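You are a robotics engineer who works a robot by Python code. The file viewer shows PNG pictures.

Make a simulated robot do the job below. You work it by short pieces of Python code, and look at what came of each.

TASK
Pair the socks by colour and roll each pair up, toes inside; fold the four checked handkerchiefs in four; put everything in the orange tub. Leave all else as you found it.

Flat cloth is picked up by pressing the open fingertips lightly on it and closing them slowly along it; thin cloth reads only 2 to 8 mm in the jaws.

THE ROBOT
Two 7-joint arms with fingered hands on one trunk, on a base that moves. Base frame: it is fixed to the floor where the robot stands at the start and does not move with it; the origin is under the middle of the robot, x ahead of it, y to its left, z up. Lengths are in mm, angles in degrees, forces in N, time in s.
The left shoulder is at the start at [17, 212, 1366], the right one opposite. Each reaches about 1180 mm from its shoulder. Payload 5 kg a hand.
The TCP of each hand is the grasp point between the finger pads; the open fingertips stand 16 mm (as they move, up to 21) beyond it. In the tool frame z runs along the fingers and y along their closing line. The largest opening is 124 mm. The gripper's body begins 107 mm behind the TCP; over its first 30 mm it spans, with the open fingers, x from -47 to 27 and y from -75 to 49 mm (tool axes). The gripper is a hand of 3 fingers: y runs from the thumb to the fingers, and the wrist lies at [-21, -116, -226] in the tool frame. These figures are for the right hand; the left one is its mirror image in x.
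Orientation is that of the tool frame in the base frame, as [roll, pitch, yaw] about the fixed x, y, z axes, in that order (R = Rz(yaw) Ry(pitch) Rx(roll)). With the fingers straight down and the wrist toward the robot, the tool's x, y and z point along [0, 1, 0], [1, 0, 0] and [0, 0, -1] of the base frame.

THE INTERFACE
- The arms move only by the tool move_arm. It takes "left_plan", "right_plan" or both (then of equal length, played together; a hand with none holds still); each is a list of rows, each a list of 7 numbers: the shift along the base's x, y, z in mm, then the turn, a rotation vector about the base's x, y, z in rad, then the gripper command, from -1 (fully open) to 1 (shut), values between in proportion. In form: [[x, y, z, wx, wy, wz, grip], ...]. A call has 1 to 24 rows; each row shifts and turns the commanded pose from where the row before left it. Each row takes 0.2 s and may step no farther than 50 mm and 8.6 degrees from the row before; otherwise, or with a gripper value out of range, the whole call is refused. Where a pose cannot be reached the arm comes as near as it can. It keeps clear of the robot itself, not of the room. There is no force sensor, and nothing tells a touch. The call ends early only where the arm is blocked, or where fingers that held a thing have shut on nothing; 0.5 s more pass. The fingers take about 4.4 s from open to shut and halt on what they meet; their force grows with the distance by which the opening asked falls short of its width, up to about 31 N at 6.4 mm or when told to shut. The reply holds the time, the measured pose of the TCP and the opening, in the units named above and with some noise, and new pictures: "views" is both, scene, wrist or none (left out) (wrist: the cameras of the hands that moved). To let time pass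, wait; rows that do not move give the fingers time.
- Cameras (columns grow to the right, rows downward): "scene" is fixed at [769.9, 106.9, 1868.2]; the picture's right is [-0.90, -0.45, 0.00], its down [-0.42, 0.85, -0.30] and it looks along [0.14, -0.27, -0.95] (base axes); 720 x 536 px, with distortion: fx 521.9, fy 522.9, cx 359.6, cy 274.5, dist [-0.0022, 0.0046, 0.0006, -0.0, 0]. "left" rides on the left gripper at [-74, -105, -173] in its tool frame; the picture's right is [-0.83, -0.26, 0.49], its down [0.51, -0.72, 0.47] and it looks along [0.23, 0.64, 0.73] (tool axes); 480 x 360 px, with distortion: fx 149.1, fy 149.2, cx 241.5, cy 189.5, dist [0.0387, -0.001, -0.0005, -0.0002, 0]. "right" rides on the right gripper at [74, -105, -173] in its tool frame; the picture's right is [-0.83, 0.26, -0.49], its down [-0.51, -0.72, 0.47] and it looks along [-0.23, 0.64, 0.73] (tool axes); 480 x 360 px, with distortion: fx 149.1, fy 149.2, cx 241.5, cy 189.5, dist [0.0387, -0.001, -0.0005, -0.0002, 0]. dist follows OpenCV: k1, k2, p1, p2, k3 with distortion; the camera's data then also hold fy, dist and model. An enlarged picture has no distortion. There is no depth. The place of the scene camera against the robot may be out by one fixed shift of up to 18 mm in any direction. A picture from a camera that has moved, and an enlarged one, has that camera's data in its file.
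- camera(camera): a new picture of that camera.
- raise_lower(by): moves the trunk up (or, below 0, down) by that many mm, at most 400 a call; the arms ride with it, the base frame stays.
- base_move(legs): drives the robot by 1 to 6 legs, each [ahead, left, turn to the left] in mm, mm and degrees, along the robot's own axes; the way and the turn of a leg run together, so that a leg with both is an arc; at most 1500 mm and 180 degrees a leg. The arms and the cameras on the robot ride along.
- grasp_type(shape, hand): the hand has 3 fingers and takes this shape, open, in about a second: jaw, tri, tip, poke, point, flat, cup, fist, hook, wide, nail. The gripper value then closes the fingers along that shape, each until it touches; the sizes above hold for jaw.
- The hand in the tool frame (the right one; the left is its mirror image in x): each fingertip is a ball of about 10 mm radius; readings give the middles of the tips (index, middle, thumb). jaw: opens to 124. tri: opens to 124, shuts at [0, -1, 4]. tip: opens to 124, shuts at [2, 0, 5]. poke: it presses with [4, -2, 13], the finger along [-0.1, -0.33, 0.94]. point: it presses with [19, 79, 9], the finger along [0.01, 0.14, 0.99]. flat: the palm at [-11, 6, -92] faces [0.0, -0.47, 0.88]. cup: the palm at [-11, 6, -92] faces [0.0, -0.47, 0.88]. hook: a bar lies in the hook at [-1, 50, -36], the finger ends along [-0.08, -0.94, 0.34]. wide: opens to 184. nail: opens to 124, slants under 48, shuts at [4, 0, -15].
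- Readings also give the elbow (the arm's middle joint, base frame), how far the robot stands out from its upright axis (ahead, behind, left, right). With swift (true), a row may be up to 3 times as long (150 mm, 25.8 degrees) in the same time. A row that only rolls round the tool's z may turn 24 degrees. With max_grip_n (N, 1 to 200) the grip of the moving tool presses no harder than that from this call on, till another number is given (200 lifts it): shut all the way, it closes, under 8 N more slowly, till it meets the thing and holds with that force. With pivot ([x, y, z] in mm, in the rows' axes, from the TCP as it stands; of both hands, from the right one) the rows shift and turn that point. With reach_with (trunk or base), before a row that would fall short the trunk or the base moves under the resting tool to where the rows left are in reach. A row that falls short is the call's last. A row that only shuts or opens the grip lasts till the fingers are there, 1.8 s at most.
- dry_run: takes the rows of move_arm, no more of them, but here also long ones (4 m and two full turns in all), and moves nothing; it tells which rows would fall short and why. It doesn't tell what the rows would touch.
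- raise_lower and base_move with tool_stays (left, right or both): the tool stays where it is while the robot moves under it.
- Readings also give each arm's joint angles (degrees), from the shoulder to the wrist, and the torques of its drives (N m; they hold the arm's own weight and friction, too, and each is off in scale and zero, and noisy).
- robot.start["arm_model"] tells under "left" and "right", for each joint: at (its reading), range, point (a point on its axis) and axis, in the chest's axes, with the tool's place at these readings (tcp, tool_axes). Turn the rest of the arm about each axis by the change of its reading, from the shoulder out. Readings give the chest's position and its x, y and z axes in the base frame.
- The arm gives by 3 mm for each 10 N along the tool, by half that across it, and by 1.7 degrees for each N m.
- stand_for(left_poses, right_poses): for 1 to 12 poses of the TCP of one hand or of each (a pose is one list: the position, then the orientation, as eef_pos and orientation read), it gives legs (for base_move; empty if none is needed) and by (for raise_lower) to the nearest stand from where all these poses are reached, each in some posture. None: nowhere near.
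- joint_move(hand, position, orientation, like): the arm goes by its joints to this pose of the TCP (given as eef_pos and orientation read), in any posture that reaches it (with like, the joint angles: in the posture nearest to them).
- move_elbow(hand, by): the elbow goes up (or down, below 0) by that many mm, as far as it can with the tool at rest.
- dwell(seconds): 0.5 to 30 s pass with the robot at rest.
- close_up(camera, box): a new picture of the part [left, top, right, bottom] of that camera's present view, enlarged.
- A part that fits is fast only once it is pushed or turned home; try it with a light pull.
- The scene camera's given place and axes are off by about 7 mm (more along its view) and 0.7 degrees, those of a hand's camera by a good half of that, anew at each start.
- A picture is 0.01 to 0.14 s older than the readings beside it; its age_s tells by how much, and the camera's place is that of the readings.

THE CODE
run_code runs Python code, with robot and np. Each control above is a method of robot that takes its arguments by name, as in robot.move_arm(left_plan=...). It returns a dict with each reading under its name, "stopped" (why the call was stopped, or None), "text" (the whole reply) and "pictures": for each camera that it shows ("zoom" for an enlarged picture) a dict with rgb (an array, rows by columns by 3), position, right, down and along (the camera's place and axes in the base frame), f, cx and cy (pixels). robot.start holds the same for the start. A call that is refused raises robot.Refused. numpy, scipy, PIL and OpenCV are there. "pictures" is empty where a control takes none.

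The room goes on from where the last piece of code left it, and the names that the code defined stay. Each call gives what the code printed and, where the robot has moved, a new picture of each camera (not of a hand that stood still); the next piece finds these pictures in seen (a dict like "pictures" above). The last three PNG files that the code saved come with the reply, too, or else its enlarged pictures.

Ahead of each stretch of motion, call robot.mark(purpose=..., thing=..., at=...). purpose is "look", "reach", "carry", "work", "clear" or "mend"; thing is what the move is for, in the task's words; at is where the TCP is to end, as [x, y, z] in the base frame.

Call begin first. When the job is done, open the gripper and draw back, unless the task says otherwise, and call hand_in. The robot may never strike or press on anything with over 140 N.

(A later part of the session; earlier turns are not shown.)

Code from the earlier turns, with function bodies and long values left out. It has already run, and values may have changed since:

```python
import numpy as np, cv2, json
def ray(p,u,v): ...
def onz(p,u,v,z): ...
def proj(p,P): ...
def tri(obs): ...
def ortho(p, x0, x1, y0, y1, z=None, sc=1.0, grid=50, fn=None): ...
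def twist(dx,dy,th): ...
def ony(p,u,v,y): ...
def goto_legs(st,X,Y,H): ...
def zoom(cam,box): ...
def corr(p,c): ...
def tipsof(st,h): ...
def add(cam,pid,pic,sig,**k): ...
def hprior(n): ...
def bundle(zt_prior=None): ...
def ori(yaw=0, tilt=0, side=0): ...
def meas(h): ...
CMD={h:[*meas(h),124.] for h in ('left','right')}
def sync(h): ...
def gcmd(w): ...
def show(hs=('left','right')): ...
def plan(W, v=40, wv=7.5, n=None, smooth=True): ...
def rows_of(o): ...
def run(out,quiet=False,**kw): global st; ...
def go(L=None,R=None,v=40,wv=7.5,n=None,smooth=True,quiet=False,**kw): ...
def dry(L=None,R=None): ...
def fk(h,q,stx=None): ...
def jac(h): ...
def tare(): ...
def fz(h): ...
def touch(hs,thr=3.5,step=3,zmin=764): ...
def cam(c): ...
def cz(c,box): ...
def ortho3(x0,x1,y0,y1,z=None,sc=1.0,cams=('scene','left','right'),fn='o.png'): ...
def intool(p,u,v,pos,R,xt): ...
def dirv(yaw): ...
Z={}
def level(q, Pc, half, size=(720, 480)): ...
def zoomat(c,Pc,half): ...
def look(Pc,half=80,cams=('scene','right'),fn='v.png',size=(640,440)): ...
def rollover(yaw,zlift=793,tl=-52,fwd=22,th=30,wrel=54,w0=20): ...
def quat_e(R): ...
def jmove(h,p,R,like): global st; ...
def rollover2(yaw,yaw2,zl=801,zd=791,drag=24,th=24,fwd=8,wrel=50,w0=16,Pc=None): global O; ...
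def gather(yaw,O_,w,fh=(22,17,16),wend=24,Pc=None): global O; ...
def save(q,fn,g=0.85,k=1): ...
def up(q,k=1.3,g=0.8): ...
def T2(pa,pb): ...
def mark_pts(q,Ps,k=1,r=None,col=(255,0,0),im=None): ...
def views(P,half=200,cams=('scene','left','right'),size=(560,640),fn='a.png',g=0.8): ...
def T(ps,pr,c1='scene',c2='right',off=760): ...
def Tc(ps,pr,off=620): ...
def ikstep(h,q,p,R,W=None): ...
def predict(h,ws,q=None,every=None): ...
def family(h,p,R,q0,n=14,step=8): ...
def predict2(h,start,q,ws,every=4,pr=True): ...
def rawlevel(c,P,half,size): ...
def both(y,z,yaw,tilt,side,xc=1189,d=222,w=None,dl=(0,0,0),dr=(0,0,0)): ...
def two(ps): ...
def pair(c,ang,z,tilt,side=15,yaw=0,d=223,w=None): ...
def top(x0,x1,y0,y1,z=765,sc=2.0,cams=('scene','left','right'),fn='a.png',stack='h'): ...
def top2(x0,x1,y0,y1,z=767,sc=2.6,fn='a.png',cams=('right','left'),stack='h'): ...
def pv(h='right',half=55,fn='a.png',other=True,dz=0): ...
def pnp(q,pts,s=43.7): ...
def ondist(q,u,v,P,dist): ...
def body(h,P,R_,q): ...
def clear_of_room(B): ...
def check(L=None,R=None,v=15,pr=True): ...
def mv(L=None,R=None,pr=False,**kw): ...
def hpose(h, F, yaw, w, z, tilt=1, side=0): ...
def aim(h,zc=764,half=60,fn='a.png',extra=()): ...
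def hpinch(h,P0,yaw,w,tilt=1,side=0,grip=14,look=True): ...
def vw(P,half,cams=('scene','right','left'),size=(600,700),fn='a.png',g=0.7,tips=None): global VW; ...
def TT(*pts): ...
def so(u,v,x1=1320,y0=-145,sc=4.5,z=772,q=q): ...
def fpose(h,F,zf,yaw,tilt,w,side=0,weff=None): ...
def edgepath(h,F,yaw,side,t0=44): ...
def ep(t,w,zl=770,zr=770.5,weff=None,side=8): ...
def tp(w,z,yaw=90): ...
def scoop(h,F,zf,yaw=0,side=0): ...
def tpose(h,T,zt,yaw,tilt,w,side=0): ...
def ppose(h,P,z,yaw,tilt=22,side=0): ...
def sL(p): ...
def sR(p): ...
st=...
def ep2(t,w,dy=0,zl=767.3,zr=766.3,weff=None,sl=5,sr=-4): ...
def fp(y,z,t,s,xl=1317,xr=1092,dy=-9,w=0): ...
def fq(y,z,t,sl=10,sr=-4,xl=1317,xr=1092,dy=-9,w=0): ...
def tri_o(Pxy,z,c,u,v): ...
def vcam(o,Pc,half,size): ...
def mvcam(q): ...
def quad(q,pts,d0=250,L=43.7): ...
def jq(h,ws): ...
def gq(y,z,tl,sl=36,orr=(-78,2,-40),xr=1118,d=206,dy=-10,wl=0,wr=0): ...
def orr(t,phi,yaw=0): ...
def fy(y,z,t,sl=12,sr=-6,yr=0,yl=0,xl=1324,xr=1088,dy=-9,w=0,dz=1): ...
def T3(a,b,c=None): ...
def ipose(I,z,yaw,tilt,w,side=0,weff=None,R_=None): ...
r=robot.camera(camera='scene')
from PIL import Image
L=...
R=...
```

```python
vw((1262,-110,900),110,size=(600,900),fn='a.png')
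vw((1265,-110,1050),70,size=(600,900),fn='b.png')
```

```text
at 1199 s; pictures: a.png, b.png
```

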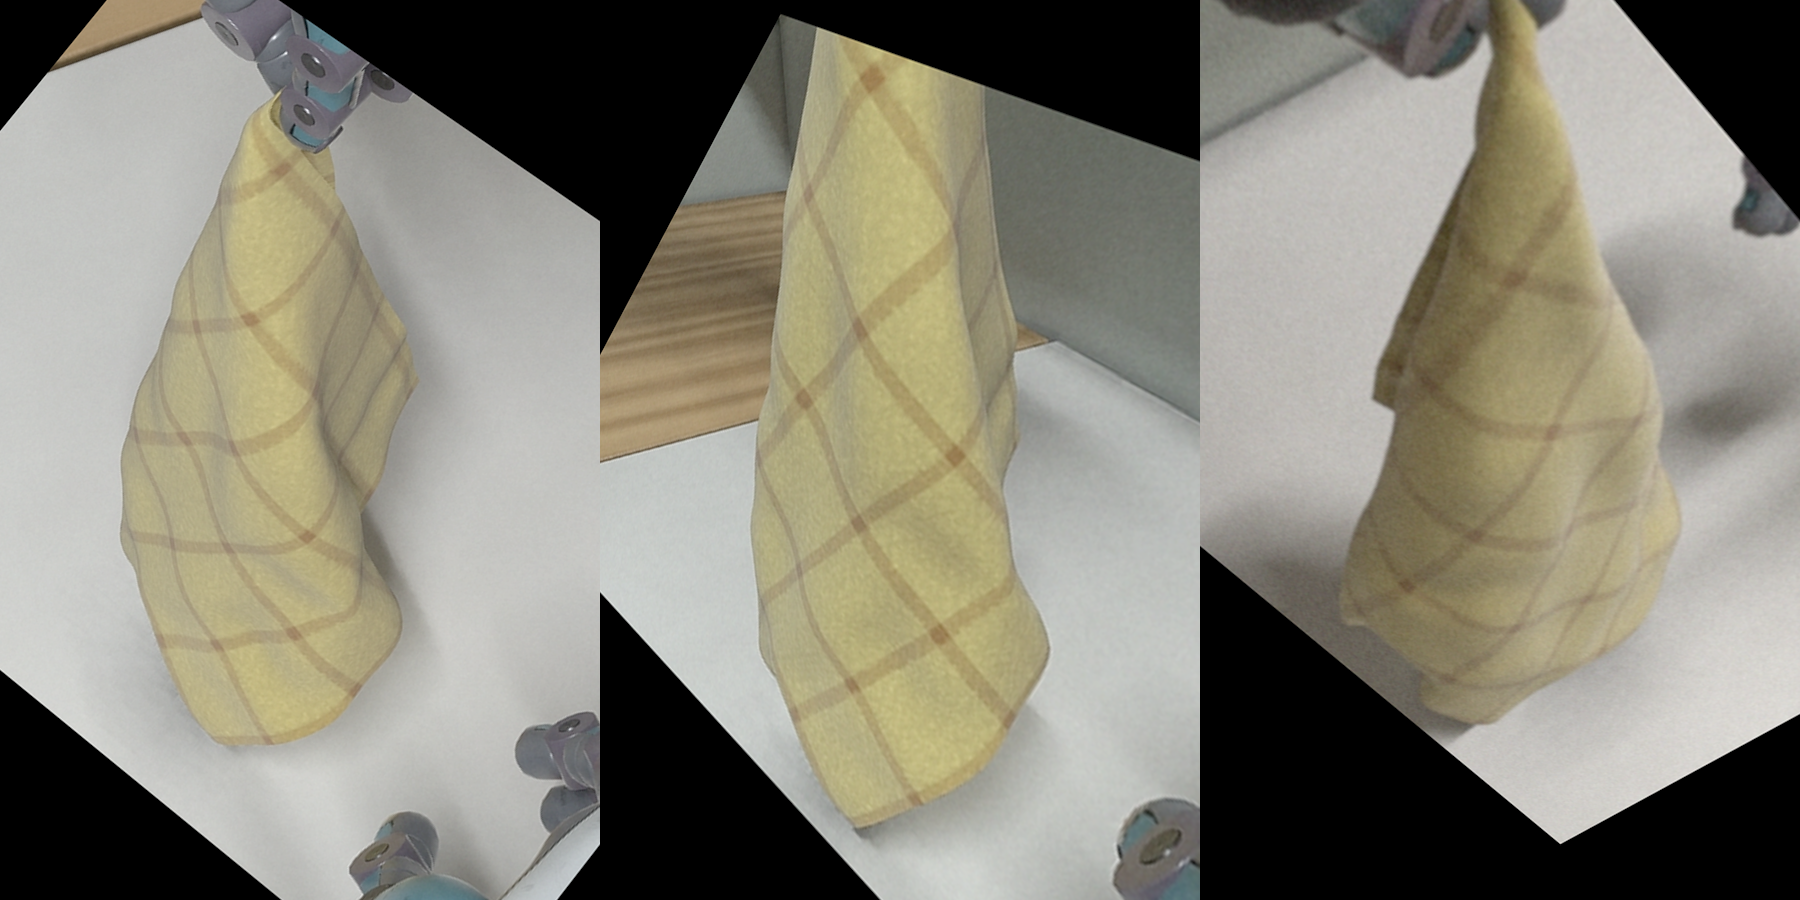

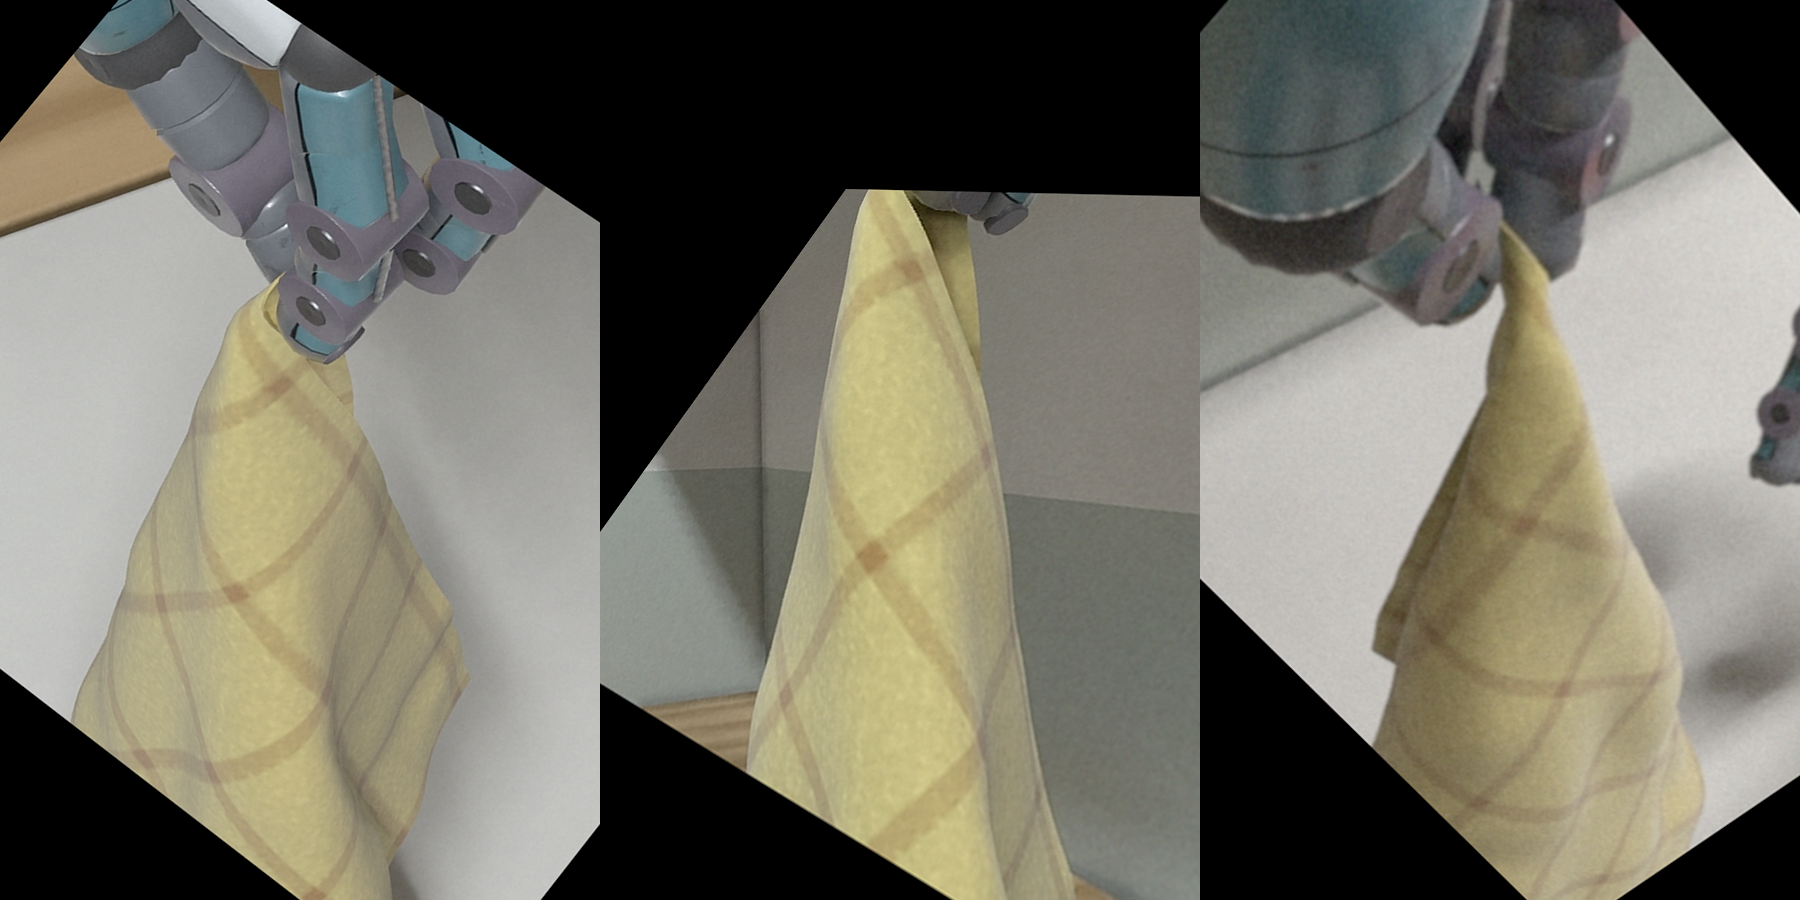

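```python
print(TT((469,680),(1373,650)))
vw((1262,-110,900),110,size=(600,900),fn='a.png')
print(TT((418,381),(1017,445)), TT((418,381),(1375,398)),TT((418,381),(1017,445),(1375,398)))
print('tip',TT((228,748),(858,828)),TT((228,748),(858,828),(1492,723)))
print('x',TT((251,319),(873,77)),TT((307,537),(956,455)),TT((293,632),(940,635)))
print(Z['scene']['position'],Z['right']['position'],Z['left']['position'])
```

```text
([1284.9, -168.1, 873.2], [1.1, 1.1])
([1280.5, -172.1, 875.3], [5.2, 5.2]) ([1284.3, -167.6, 874.7], [1.3, 1.3]) ([1282.5, -171.5, 872.3], [3.9, 6.8, 3.8])
tip ([1214.6, -61.9, 769.8], [3.0, 3.0]) ([1289.1, -84.0, 626.5], [13.2, 19.5, 16.0])
x ([1245.0, -88.9, 1029.3], [3.3, 3.3]) ([1209.3, -94.5, 932.8], [4.4, 4.4]) ([1205.7, -88.1, 868.0], [5.0, 5.0])
[ 773.29938193  100.834      1851.87713465] [1037.8   14.3 1060.3] [1352.3   20.9 1263.4]
at 1199 s; pictures: a.png
```

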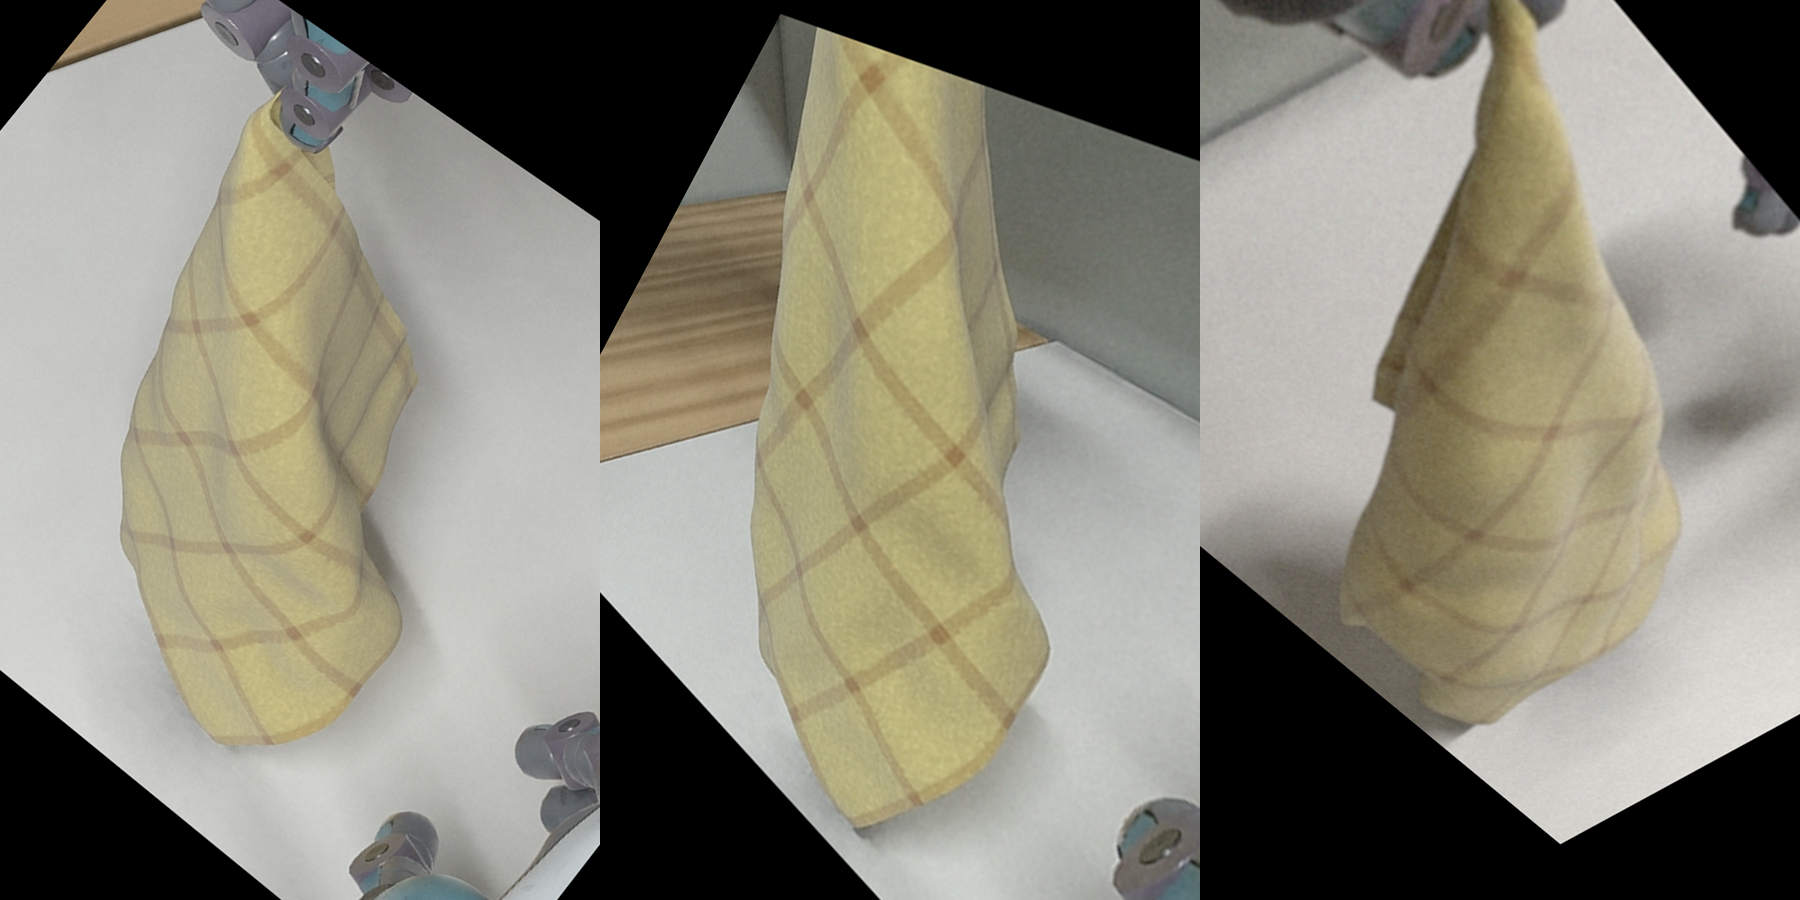

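```python
L=[((1280,-90,1150),ori(-80,12,0),0)]
print(check(L=L))
for yw in (-90,-100,-110,-120):
    for t in (0,10,20):
        print(yw,t,end=' '); check(L=[((1280,-90,1150),ori(-80,12,0),0),((1280,-80,1150),ori(yw,t,0),0)])
```

```text
l BAD end [69, 52, -53, 116, 98, -63, -27] margin [101, 75, 92, 23, 66, 52, 145] j6 -63.0 -56.0 step 5.7 err 0.0 room 2
arms apart 244
False
-90 0 l BAD end [76, 47, -57, 113, 98, -77, -30] margin [94, 70, 90, 23, 66, 38, 142] j6 -77.0 -56.0 step 5.6 err 0.0 room -31
arms apart 244
-90 10 l BAD end [70, 50, -53, 113, 104, -70, -36] margin [100, 73, 92, 23, 60, 45, 136] j6 -70.0 -56.0 step 5.7 err 0.0 room -8
arms apart 244
-90 20 l BAD end [64, 52, -49, 112, 111, -64, -43] margin [101, 75, 92, 23, 53, 51, 129] j6 -64.0 -56.0 step 5.6 err 0.0 room 2
arms apart 244
-100 0 l BAD end [76, 45, -57, 110, 103, -81, -40] margin [94, 68, 90, 23, 61, 34, 132] j6 -81.0 -56.0 step 5.6 err 0.0 room -33
arms apart 243
-100 10 l BAD end [71, 47, -53, 109, 109, -76, -46] margin [99, 70, 92, 23, 55, 39, 126] j6 -76.0 -56.0 step 5.6 err 0.0 room -9
arms apart 244
-100 20 l BAD end [66, 49, -49, 107, 116, -72, -52] margin [101, 72, 92, 23, 48, 43, 120] j6 -72.0 -56.0 step 5.6 err 0.0 room 2
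arms apart 244
-110 0 l BAD end [77, 43, -58, 107, 106, -86, -49] margin [93, 66, 89, 23, 58, 29, 123] j6 -86.0 -56.0 step 5.6 err 0.0 room -33
arms apart 243
-110 10 l BAD end [72, 44, -54, 105, 113, -83, -54] margin [98, 67, 92, 23, 51, 32, 118] j6 -83.0 -56.0 step 5.6 err 0.0 room -9
arms apart 244
-110 20 l BAD end [68, 45, -50, 103, 120, -80, -60] margin [101, 68, 92, 23, 44, 35, 112] j6 -80.0 -56.0 step 5.6 err 0.0 room 2
arms apart 244
-120 0 l BAD end [78, 41, -58, 104, 109, -91, -58] margin [92, 64, 89, 23, 55, 24, 114] j6 -91.0 -56.0 step 5.6 err 0.0 room -33
arms apart 243
-120 10 l BAD end [74, 41, -54, 101, 116, -89, -62] margin [96, 64, 92, 23, 48, 26, 110] j6 -89.0 -56.0 step 5.6 err 0.0 room -9
arms apart 244
-120 20 l BAD end [70, 41, -51, 98, 123, -89, -66] margin [100, 64, 92, 23, 41, 26, 106] j6 -89.0 -56.0 step 5.6 err 0.0 room 1
arms apart 244
at 1199 s; pictures: none, as the robot has not moved
```

```python
for P in ((1280,-40,1150),(1280,-20,1150),(1290,-50,1145)):
  for yw,t in ((-75,15),(-90,15),(-110,15),(-130,15)):
        print(P,yw,t,end=' '); check(L=[(P,ori(yw,t,0),0)])
```

```text
(1280, -40, 1150) -75 15 l OK  end [65, 58, -52, 126, 94, -56, -18] margin [104, 76, 92, 18, 70, 59, 154] j6 -56.0 -55.0 step 3.0 err 0.0 room 50
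arms apart 244
(1280, -40, 1150) -90 15 l OK  end [66, 54, -51, 119, 107, -64, -37] margin [104, 76, 92, 23, 57, 51, 135] j6 -64.0 -56.0 step 5.1 err 0.0 room 21
arms apart 244
(1280, -40, 1150) -110 15 l BAD end [68, 48, -52, 110, 117, -79, -55] margin [102, 71, 92, 23, 47, 36, 117] j6 -79.0 -56.0 step 5.5 err 0.0 room 5
arms apart 244
(1280, -40, 1150) -130 15 l BAD end [71, 41, -54, 103, 122, -94, -68] margin [99, 64, 92, 23, 42, 21, 104] j6 -94.0 -56.0 step 5.7 err 0.0 room 5
arms apart 244
(1280, -20, 1150) -75 15 l OK  end [64, 60, -51, 129, 93, -55, -16] margin [104, 76, 92, 15, 71, 59, 156] j6 -56.0 -55.0 step 2.5 err 0.0 room 56
arms apart 243
(1280, -20, 1150) -90 15 l OK  end [65, 56, -51, 122, 106, -63, -35] margin [104, 76, 92, 22, 58, 52, 137] j6 -63.0 -56.0 step 4.8 err 0.0 room 34
arms apart 243
(1280, -20, 1150) -110 15 l BAD end [67, 50, -51, 114, 117, -77, -53] margin [103, 73, 92, 23, 47, 38, 119] j6 -77.0 -56.0 step 5.3 err 0.0 room 6
arms apart 243
(1280, -20, 1150) -130 15 l BAD end [71, 43, -53, 106, 123, -92, -67] margin [99, 66, 92, 23, 41, 23, 105] j6 -92.0 -56.0 step 5.6 err 0.0 room 5
arms apart 243
(1290, -50, 1145) -75 15 l OK  end [64, 59, -51, 124, 95, -56, -21] margin [104, 76, 92, 20, 69, 59, 151] j6 -56.0 -55.0 step 4.1 err 0.0 room 48
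arms apart 244
(1290, -50, 1145) -90 15 l OK  end [65, 55, -51, 117, 108, -65, -39] margin [104, 76, 92, 23, 56, 50, 133] j6 -65.0 -56.0 step 5.4 err 0.0 room 20
arms apart 244
(1290, -50, 1145) -110 15 l OK  end [68, 48, -51, 109, 117, -80, -56] margin [102, 71, 92, 23, 47, 35, 116] j6 -80.0 -56.0 step 5.7 err 0.0 room 10
arms apart 244
(1290, -50, 1145) -130 15 l OK  end [71, 41, -54, 101, 122, -95, -70] margin [99, 64, 92, 23, 42, 20, 102] j6 -95.0 -56.0 step 5.8 err 0.0 room 10
arms apart 244
at 1199 s; pictures: none, as the robot has not moved
```

```python
robot.mark(purpose='carry',thing='yellow handkerchief',at=[1285,-55,1145])
mv(L=[((1285,-55,1145),ori(-80,15,0),0)],v=20,wv=6)
vw((1275,-60,930),130,size=(600,900),fn='a.png')
```

```text
l t 1200.7 p [1284.3, -57.0, 1145.5] err [-0.7, -2.0, 0.5] rot [0.3, 0.1, 0.4] w 0.0 low 1132.5 tq [31.59, 10.2, 18.58, 1.89, 0.35, 1.43] q [65, 56, -51, 121, 99, -59, -26]
at 1203 s; pictures: scene, left, a.png
```

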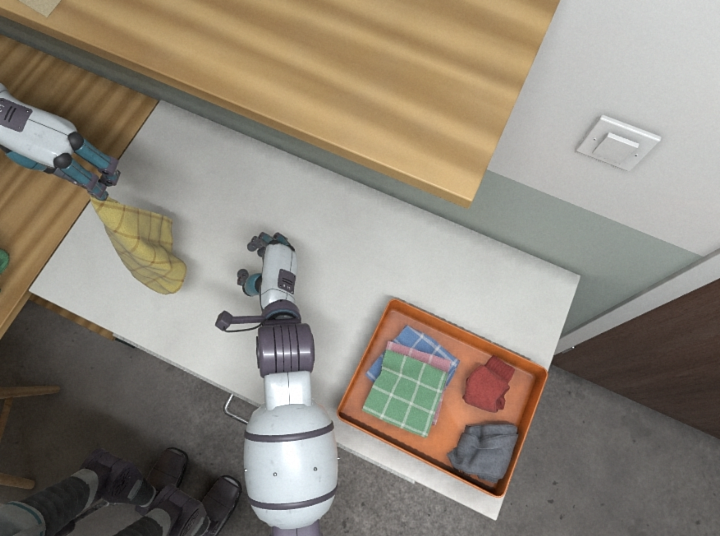

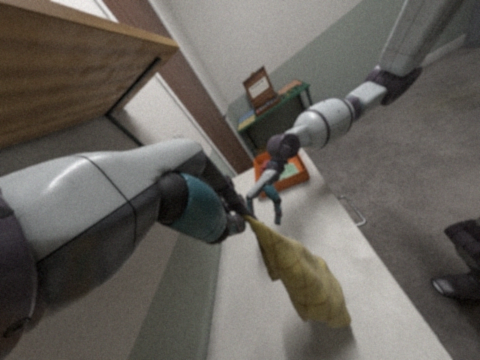

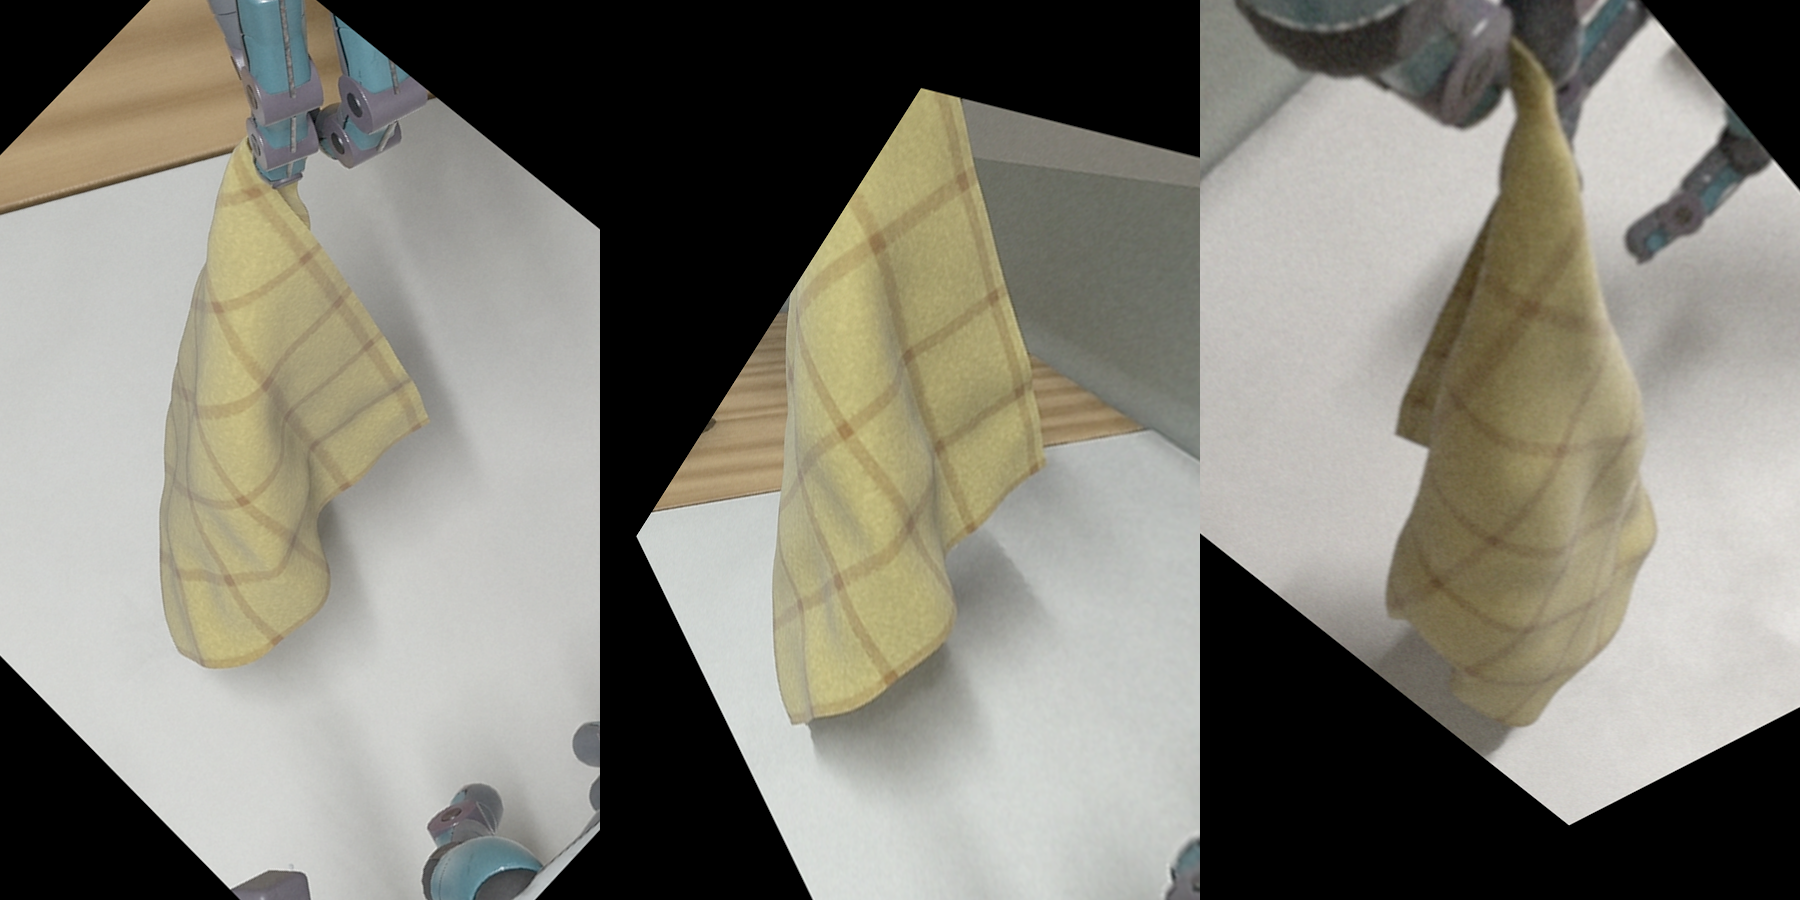

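```python
print('c2',TT((429,419),(1045,463)),TT((429,419),(1045,463),(1396,434)))
print('e1',TT((402,385),(1021,390)),'e2',TT((307,258),(963,181)))
print('b1',TT((350,486),(972,528)))
print('i',TT((313,453),(939,447)),TT((267,386),(877,242)))
print('tip',TT((207,665),(806,724)))
```

```text
c2 ([1278.2, -127.3, 912.6], [6.1, 6.1]) ([1283.1, -123.9, 905.5], [2.5, 12.2, 12.0])
e1 ([1277.9, -111.9, 951.4], [4.9, 4.9]) e2 ([1296.1, -81.1, 1036.4], [10.9, 10.9])
b1 ([1270.6, -88.1, 887.5], [5.7, 5.7])
i ([1267.3, -69.2, 934.3], [5.5, 5.5]) ([1256.6, -43.2, 1021.0], [2.7, 2.7])
tip ([1239.9, -4.4, 818.3], [0.8, 0.8])
at 1203 s; pictures: none, as the robot has not moved
```

```python
for yl in (-80,-105,-125):
    d=np.radians(-77+(yl+80)); c=np.array([1285,-57,0])+np.array([np.cos(d)*68,np.sin(d)*68,908])
    yr=103+(yl+80)
    for sd in (-45,-58):
        Rr=ori(yr,0,sd); P=c+Rr.apply([12,0,10])
        print(yl,yr,sd,P.round())
        check(L=[((1285,-55,1145),ori(yl,15,0),0)]*2,R=[(P-Rr.apply([0,0,60]),Rr,34),(P,Rr,34)])
```

```text
-80 103 -45 [1297. -108.  909.]
l OK  end [65, 56, -51, 121, 99, -59, -27] margin [105, 79, 96, 23, 65, 56, 145] j6 -59.0 -59.0 step 0.0 err 0.0 room 34
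r BAD end [64, 3, -54, 50, 95, -105, -45] margin [79, 22, 93, 29, 68, 7, 124] j6 -108.0 -45.0 step 4.3 err 0.0 room 4
arms apart 110 tcp dist 215..312 end 241
-80 103 -58 [1297. -109.  913.]
l OK  end [65, 56, -51, 121, 99, -59, -27] margin [105, 79, 96, 23, 65, 56, 145] j6 -59.0 -59.0 step 0.0 err 0.0 room 34
r BAD end [81, -20, -47, -14, 84, -114, -72] margin [79, -2, 96, -27, 66, -2, 96] j6 -117.0 -45.0 step 58.9 err 0.663 room -19
arms apart 8 tcp dist 226..312 end 238
-105 78 -45 [1274. -108.  909.]
l OK  end [67, 49, -51, 110, 115, -76, -52] margin [103, 72, 96, 23, 49, 39, 120] j6 -76.0 -59.0 step 1.6 err 0.0 room 10
r OK  end [54, 15, -46, 70, 94, -90, -25] margin [79, 36, 101, 29, 68, 22, 134] j6 -93.0 -45.0 step 4.5 err 0.0 room 54
arms apart 170 tcp dist 216..312 end 241
-105 78 -58 [1274. -109.  913.]
l OK  end [67, 49, -51, 110, 115, -76, -52] margin [103, 72, 96, 23, 49, 39, 120] j6 -76.0 -59.0 step 1.5 err 0.0 room 10
r OK  end [55, 11, -44, 59, 101, -96, -24] margin [79, 31, 103, 29, 63, 15, 134] j6 -100.0 -45.0 step 5.2 err 0.0 room 17
arms apart 205 tcp dist 226..312 end 238
-125 58 -45 [1257. -101.  909.]
l OK  end [71, 42, -53, 102, 121, -91, -66] margin [99, 65, 94, 23, 43, 24, 106] j6 -91.0 -59.0 step 3.7 err 0.0 room 10
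r OK  end [46, 22, -41, 85, 89, -76, -9] margin [79, 45, 106, 29, 73, 36, 134] j6 -79.0 -45.0 step 4.7 err 0.0 room 124
arms apart 167 tcp dist 215..312 end 241
-125 58 -58 [1257. -102.  913.]
l OK  end [71, 42, -53, 102, 121, -91, -66] margin [99, 65, 94, 23, 43, 24, 106] j6 -91.0 -59.0 step 3.5 err 0.0 room 10
r OK  end [45, 19, -39, 77, 98, -80, -10] margin [79, 42, 108, 29, 64, 31, 134] j6 -84.0 -45.0 step 5.7 err 0.0 room 94
arms apart 206 tcp dist 226..312 end 238
at 1203 s; pictures: none, as the robot has not moved
```

```python
Rr=ori(68,0,-52); c=np.array([1262.5,-113,893]); P=c+Rr.apply([12,0,10]); pre=P-Rr.apply([0,0,75])
print(P,pre)
L=[((1287,-51,1136),ori(-100,15,0),0),((1288,-48,1130),ori(-115,15,0),0)]
R=[((1165,-165,920),ori(36,4,-47),38),(pre,Rr,40)]
robot.mark(purpose='reach',thing='yellow handkerchief, second corner',at=[float(a) for a in P.round()])
mv(L=L,R=R,pr=True,v=25,wv=6)
vw((1262,-110,915),80,size=(600,800),fn='a.png',tips='right')
```

```text
[1268.21951042  -98.84371496  896.29951429] [1246.07995862 -153.64102856  942.47412494]
l OK  end [67, 46, -52, 107, 118, -83, -61] margin [103, 69, 95, 23, 46, 32, 111] j6 -83.0 -59.0 step 2.6 err 0.0 room 20
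r OK  end [56, 16, -42, 65, 99, -89, -19] margin [79, 39, 105, 29, 65, 26, 134] j6 -89.0 -45.0 step 6.1 err 0.0 room 63
arms apart 202 tcp dist 219..312 end 219
l t 1206.4 p [1287.5, -49.6, 1130.3] err [-0.5, -1.6, 0.3] rot [0.5, -0.2, 0.4] w 0.0 low 1116.3 tq [36.79, 9.24, 18.23, 4.87, 1.0, 0.75] q [67, 46, -52, 106, 118, -83, -60]
r t 1206.4 p [1245.8, -153.8, 942.9] err [-0.3, -0.2, 0.4] rot [0.1, -0.2, -0.1] w 39.2 low 917.2 tq [40.63, 3.3, 11.38, 12.86, 1.83, 0.28] q [56, 16, -41, 65, 98, -89, -19]
at 1207 s; pictures: scene, right, left, a.png
```

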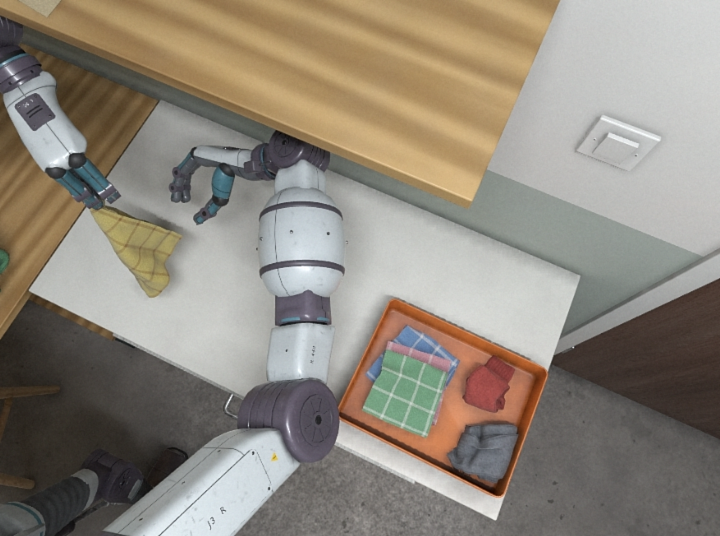

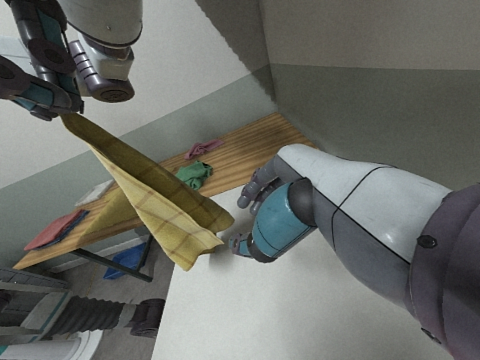

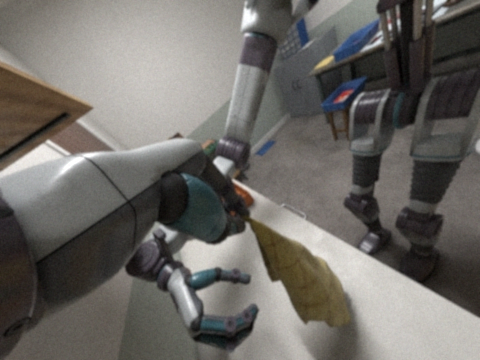

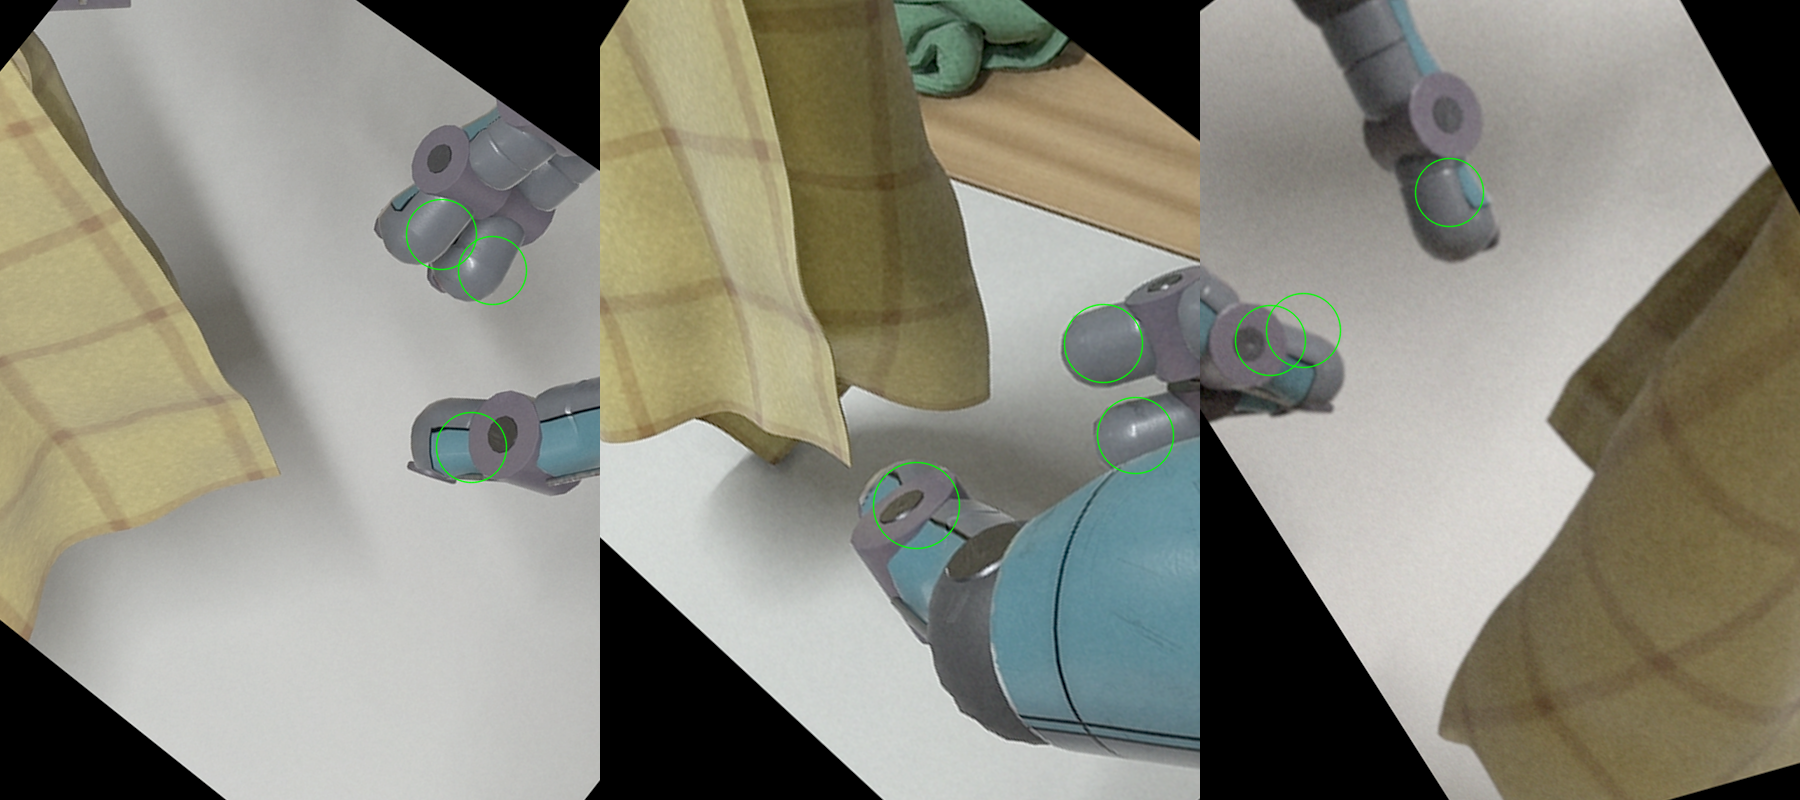

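```python
print('tips',tipsof(st,'right').round(1))
print('c2 s+r',TT((279,474),(850,466)),'r+l',TT((850,466),(1548,420)),'s+l',TT((279,474),(1548,420)))
print('e1',TT((220,402),(807,322)),'e2',TT((155,313),(763,152)))
print('b1',TT((118,525),(730,420)),'i1',TT((62,437),(690,303)))
print('c4',TT((990,398),(1442,733)))
print('index scene/right',TT((425,232),(1103,343)),'index l/r',TT((1290,365),(1103,343)))
print([ (c,Z[c]['position'].round()) for c in Z if c in('scene','right','left')])
```

```text
tips [[1276.5 -156.8  947.2]
 [1271.8 -170.5  927.2]
 [1219.  -139.6  939.2]]
c2 s+r ([1252.9, -100.2, 892.5], [1.8, 1.8]) r+l ([1251.4, -99.6, 891.6], [0.2, 0.2]) s+l ([1253.3, -99.5, 895.6], [0.6, 0.6])
e1 ([1257.7, -85.5, 936.1], [0.9, 0.9]) e2 ([1265.5, -71.7, 977.9], [1.2, 1.2])
b1 ([1256.9, -55.3, 884.9], [4.1, 4.1]) i1 ([1264.2, -44.1, 924.5], [6.6, 6.6])
c4 ([1333.6, -103.8, 844.8], [1.6, 1.6])
index scene/right ([1282.4, -155.0, 941.4], [0.2, 0.2]) index l/r ([1283.5, -156.4, 941.4], [1.6, 1.6])
[('scene', array([ 773.,  101., 1852.])), ('right', array([1113., -199., 1107.])), ('left', array([1449.,  -44., 1272.]))]
at 1207 s; pictures: none, as the robot has not moved
```

```python
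c2=np.array([1251.4,-99.6,891.6]); a_=np.array([.114,.136,.984]); b_=np.array([.12,.98,-.15])
Rr=ori(72,0,-58); P=c2+19*a_+15*b_-Rr.apply([0,0,4]); print(P)
robot.mark(purpose='reach',thing='yellow handkerchief, second corner',at=[float(a) for a in P.round()])
mv(R=[(P-Rr.apply([0,0,35]),Rr,30),(P,Rr,24)],pr=True,v=15,wv=4)
vw(P,55,size=(600,700),fn='a.png',tips='right')
```

```text
[1254.3177549   -85.54216667  910.16567706]
r OK  end [50, 16, -42, 70, 101, -91, -18] margin [114, 38, 105, 63, 62, 22, 153] j6 -93.0 -89.0 step 1.8 err 0.0 room 79
arms apart 202
r t 1208.3 p [1254.1, -84.7, 910.1] err [-0.2, 0.8, -0.1] rot [0.2, -0.2, -0.1] w 24.8 low 885.4 tq [39.06, 2.97, 12.29, 12.35, 1.99, 0.05] q [50, 16, -43, 69, 102, -90, -18]
at 1208 s; pictures: scene, right, a.png
```

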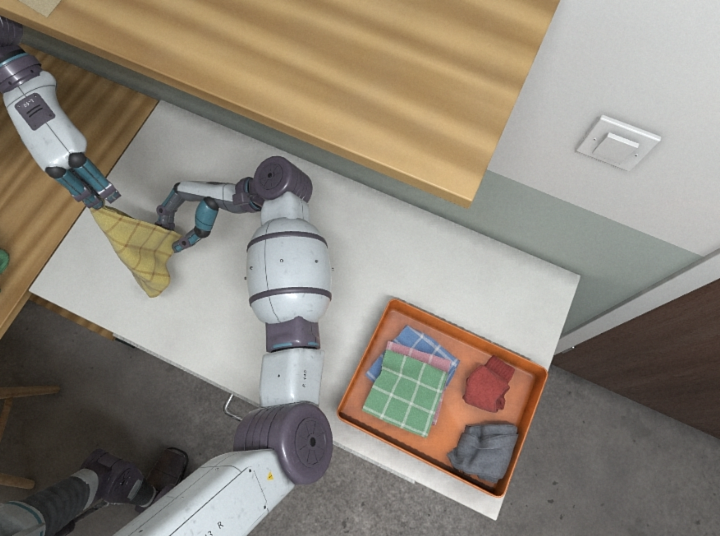

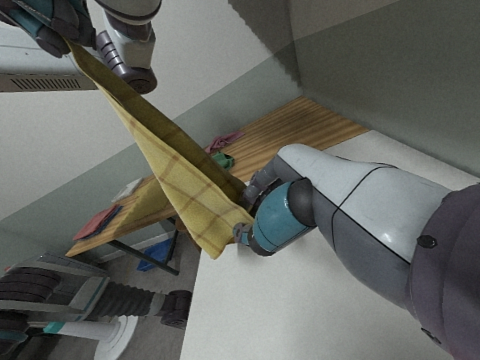

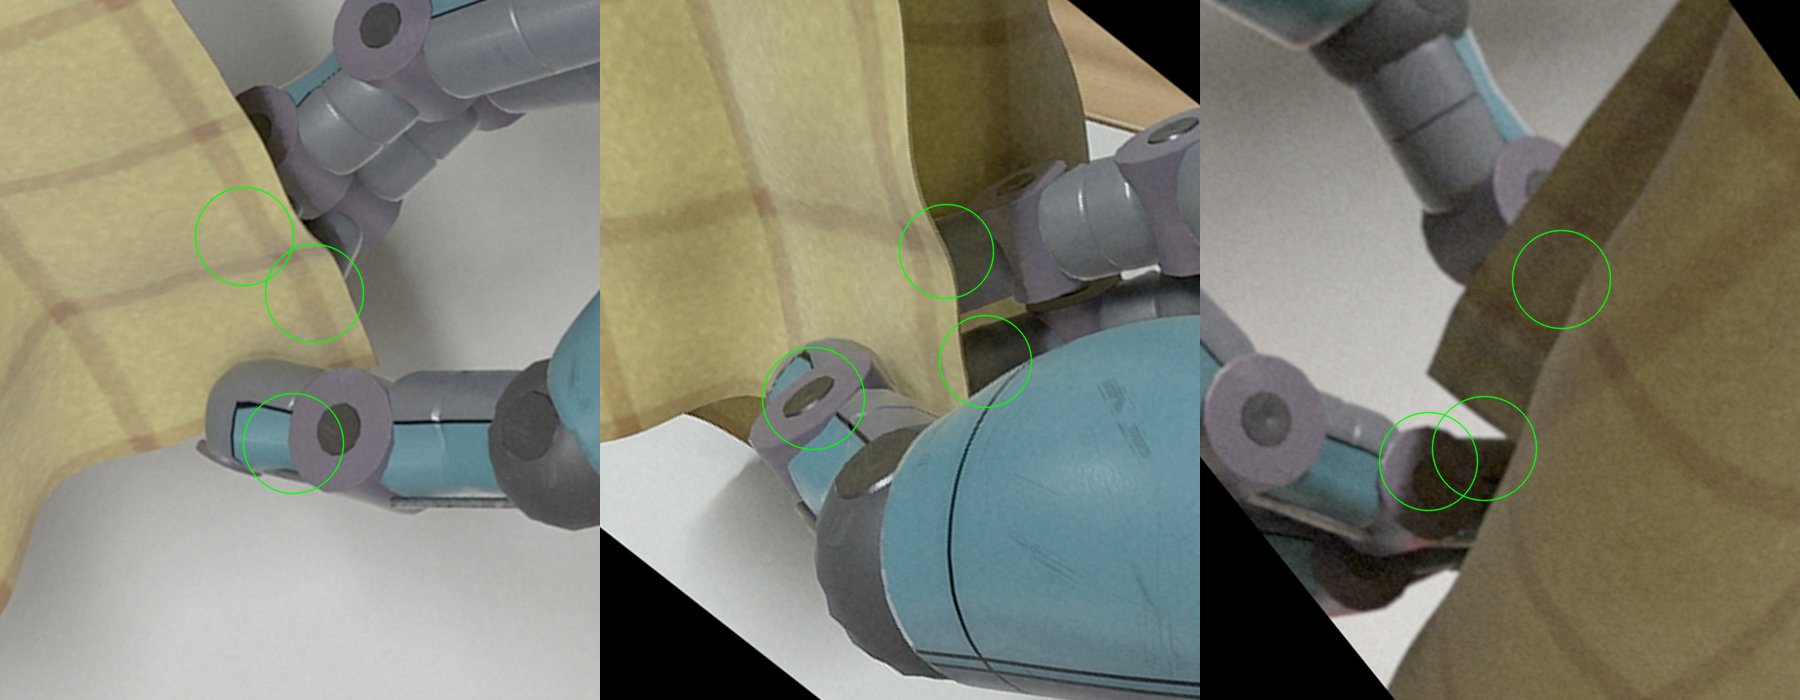

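```python
go(R=[(None,None,12),(None,None,0),(None,None,0)],n=[2,3,2],max_grip_n=15)
vw(P,55,size=(600,700),fn='a.png',tips='right')
print(st['right_fingertips'])
```

```text
r t 1211.6 p [1253.9, -85.2, 910.4] err [-0.4, 0.3, 0.2] rot [0.1, -0.1, -0.2] w 1.4 low 884.4 tq [37.65, 2.44, 11.66, 12.56, 1.97, 0.11] q [50, 16, -43, 69, 102, -90, -18]
[[7.6, 10.0, 3.0], [-16.4, 3.8, 4.0], [0.5, -7.2, 2.6]]
at 1212 s; pictures: scene, right, a.png
```

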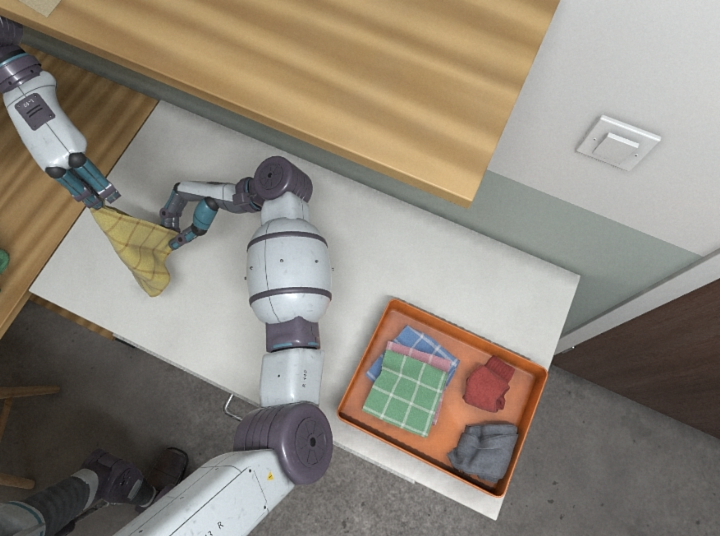

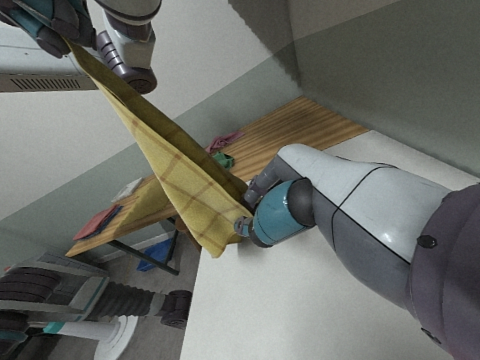

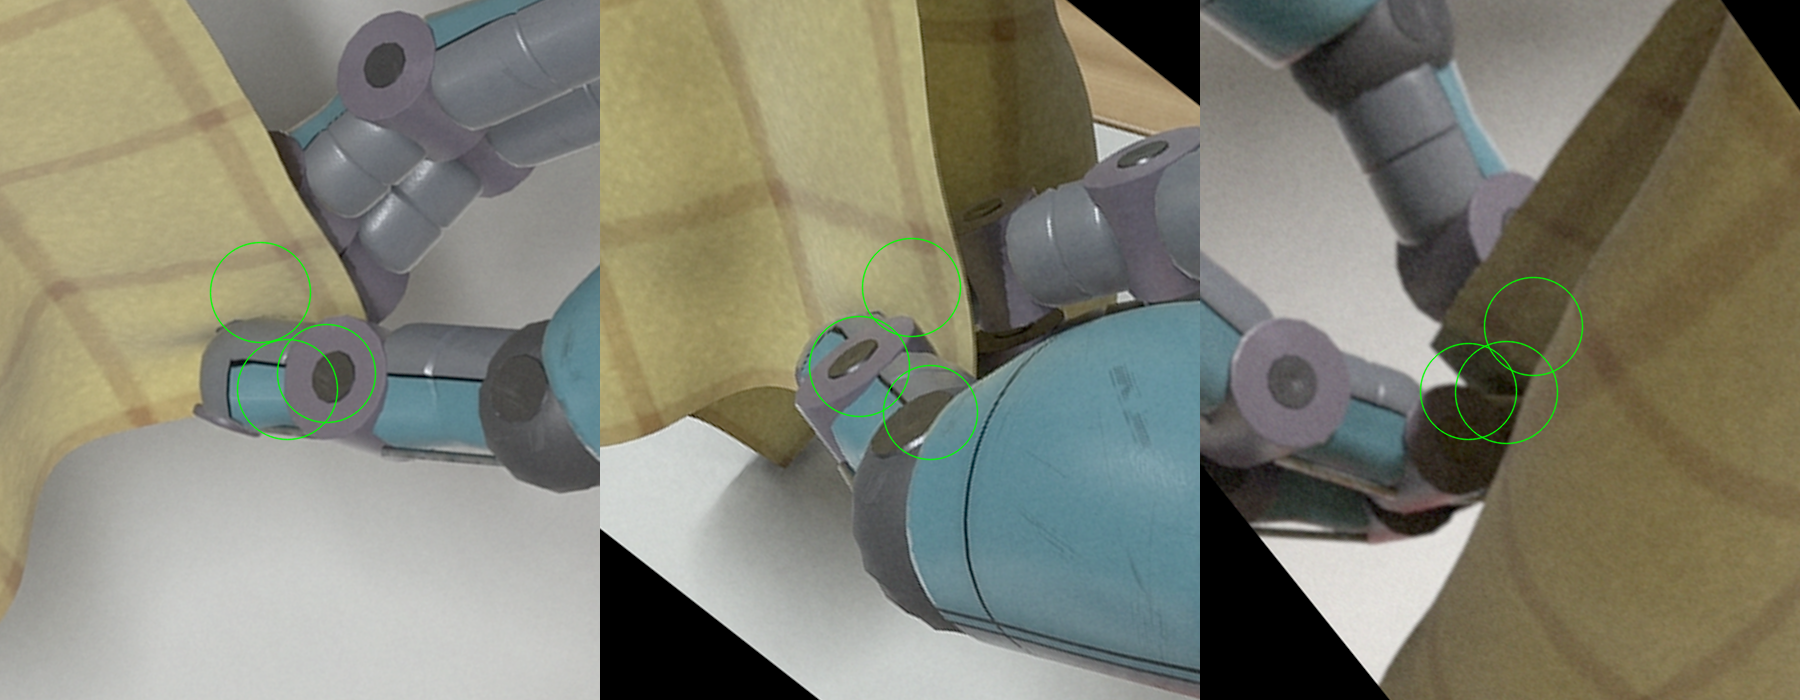

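```python
e=fq(-115,1050,22,12,-8)
L=[((1302,-55,1128),ori(-85,15,0),0),((1312,-80,1100),ori(-45,17,5),0),e[0]]
R=[((1195,-108,950),ori(55,4,-48),0),((1132,-120,1000),ori(30,12,-30),0),e[1]]
robot.mark(purpose='work',thing='yellow handkerchief',at=[1092,-124,1051])
mv(L=L,R=R,pr=True,v=25,wv=6)
vw((1205,-115,930),190,size=(600,700),fn='a.png')
```

```text
l OK  end [39, 50, -45, 134, 11, -70, 68] margin [103, 69, 95, 9, 46, 32, 104] j6 -83.0 -46.0 step 6.4 err 0.0 room 25
r OK  end [29, 33, -31, 133, 6, -79, 48] margin [95, 39, 104, 11, 63, 25, 124] j6 -90.0 -56.0 step 5.9 err 0.0 room 126
arms apart 89 tcp dist 209..225 end 225
l t 1217.0 p [1316.4, -114.9, 1051.2] err [-0.6, -1.4, 1.2] rot [-0.2, 0.6, 0.5] w 0.0 low 1036.1 tq [23.88, 11.53, 14.79, 7.62, -1.63, 1.4] q [39, 50, -45, 134, 11, -70, 68]
r t 1217.0 p [1091.3, -123.4, 1051.8] err [-0.7, 0.6, 0.8] rot [-0.1, -0.3, 0.2] w 0.2 low 1037.3 tq [21.75, 9.78, 11.15, 11.04, -0.71, 1.51] q [28, 32, -30, 133, 6, -78, 47]
at 1218 s; pictures: scene, right, left, a.png
```

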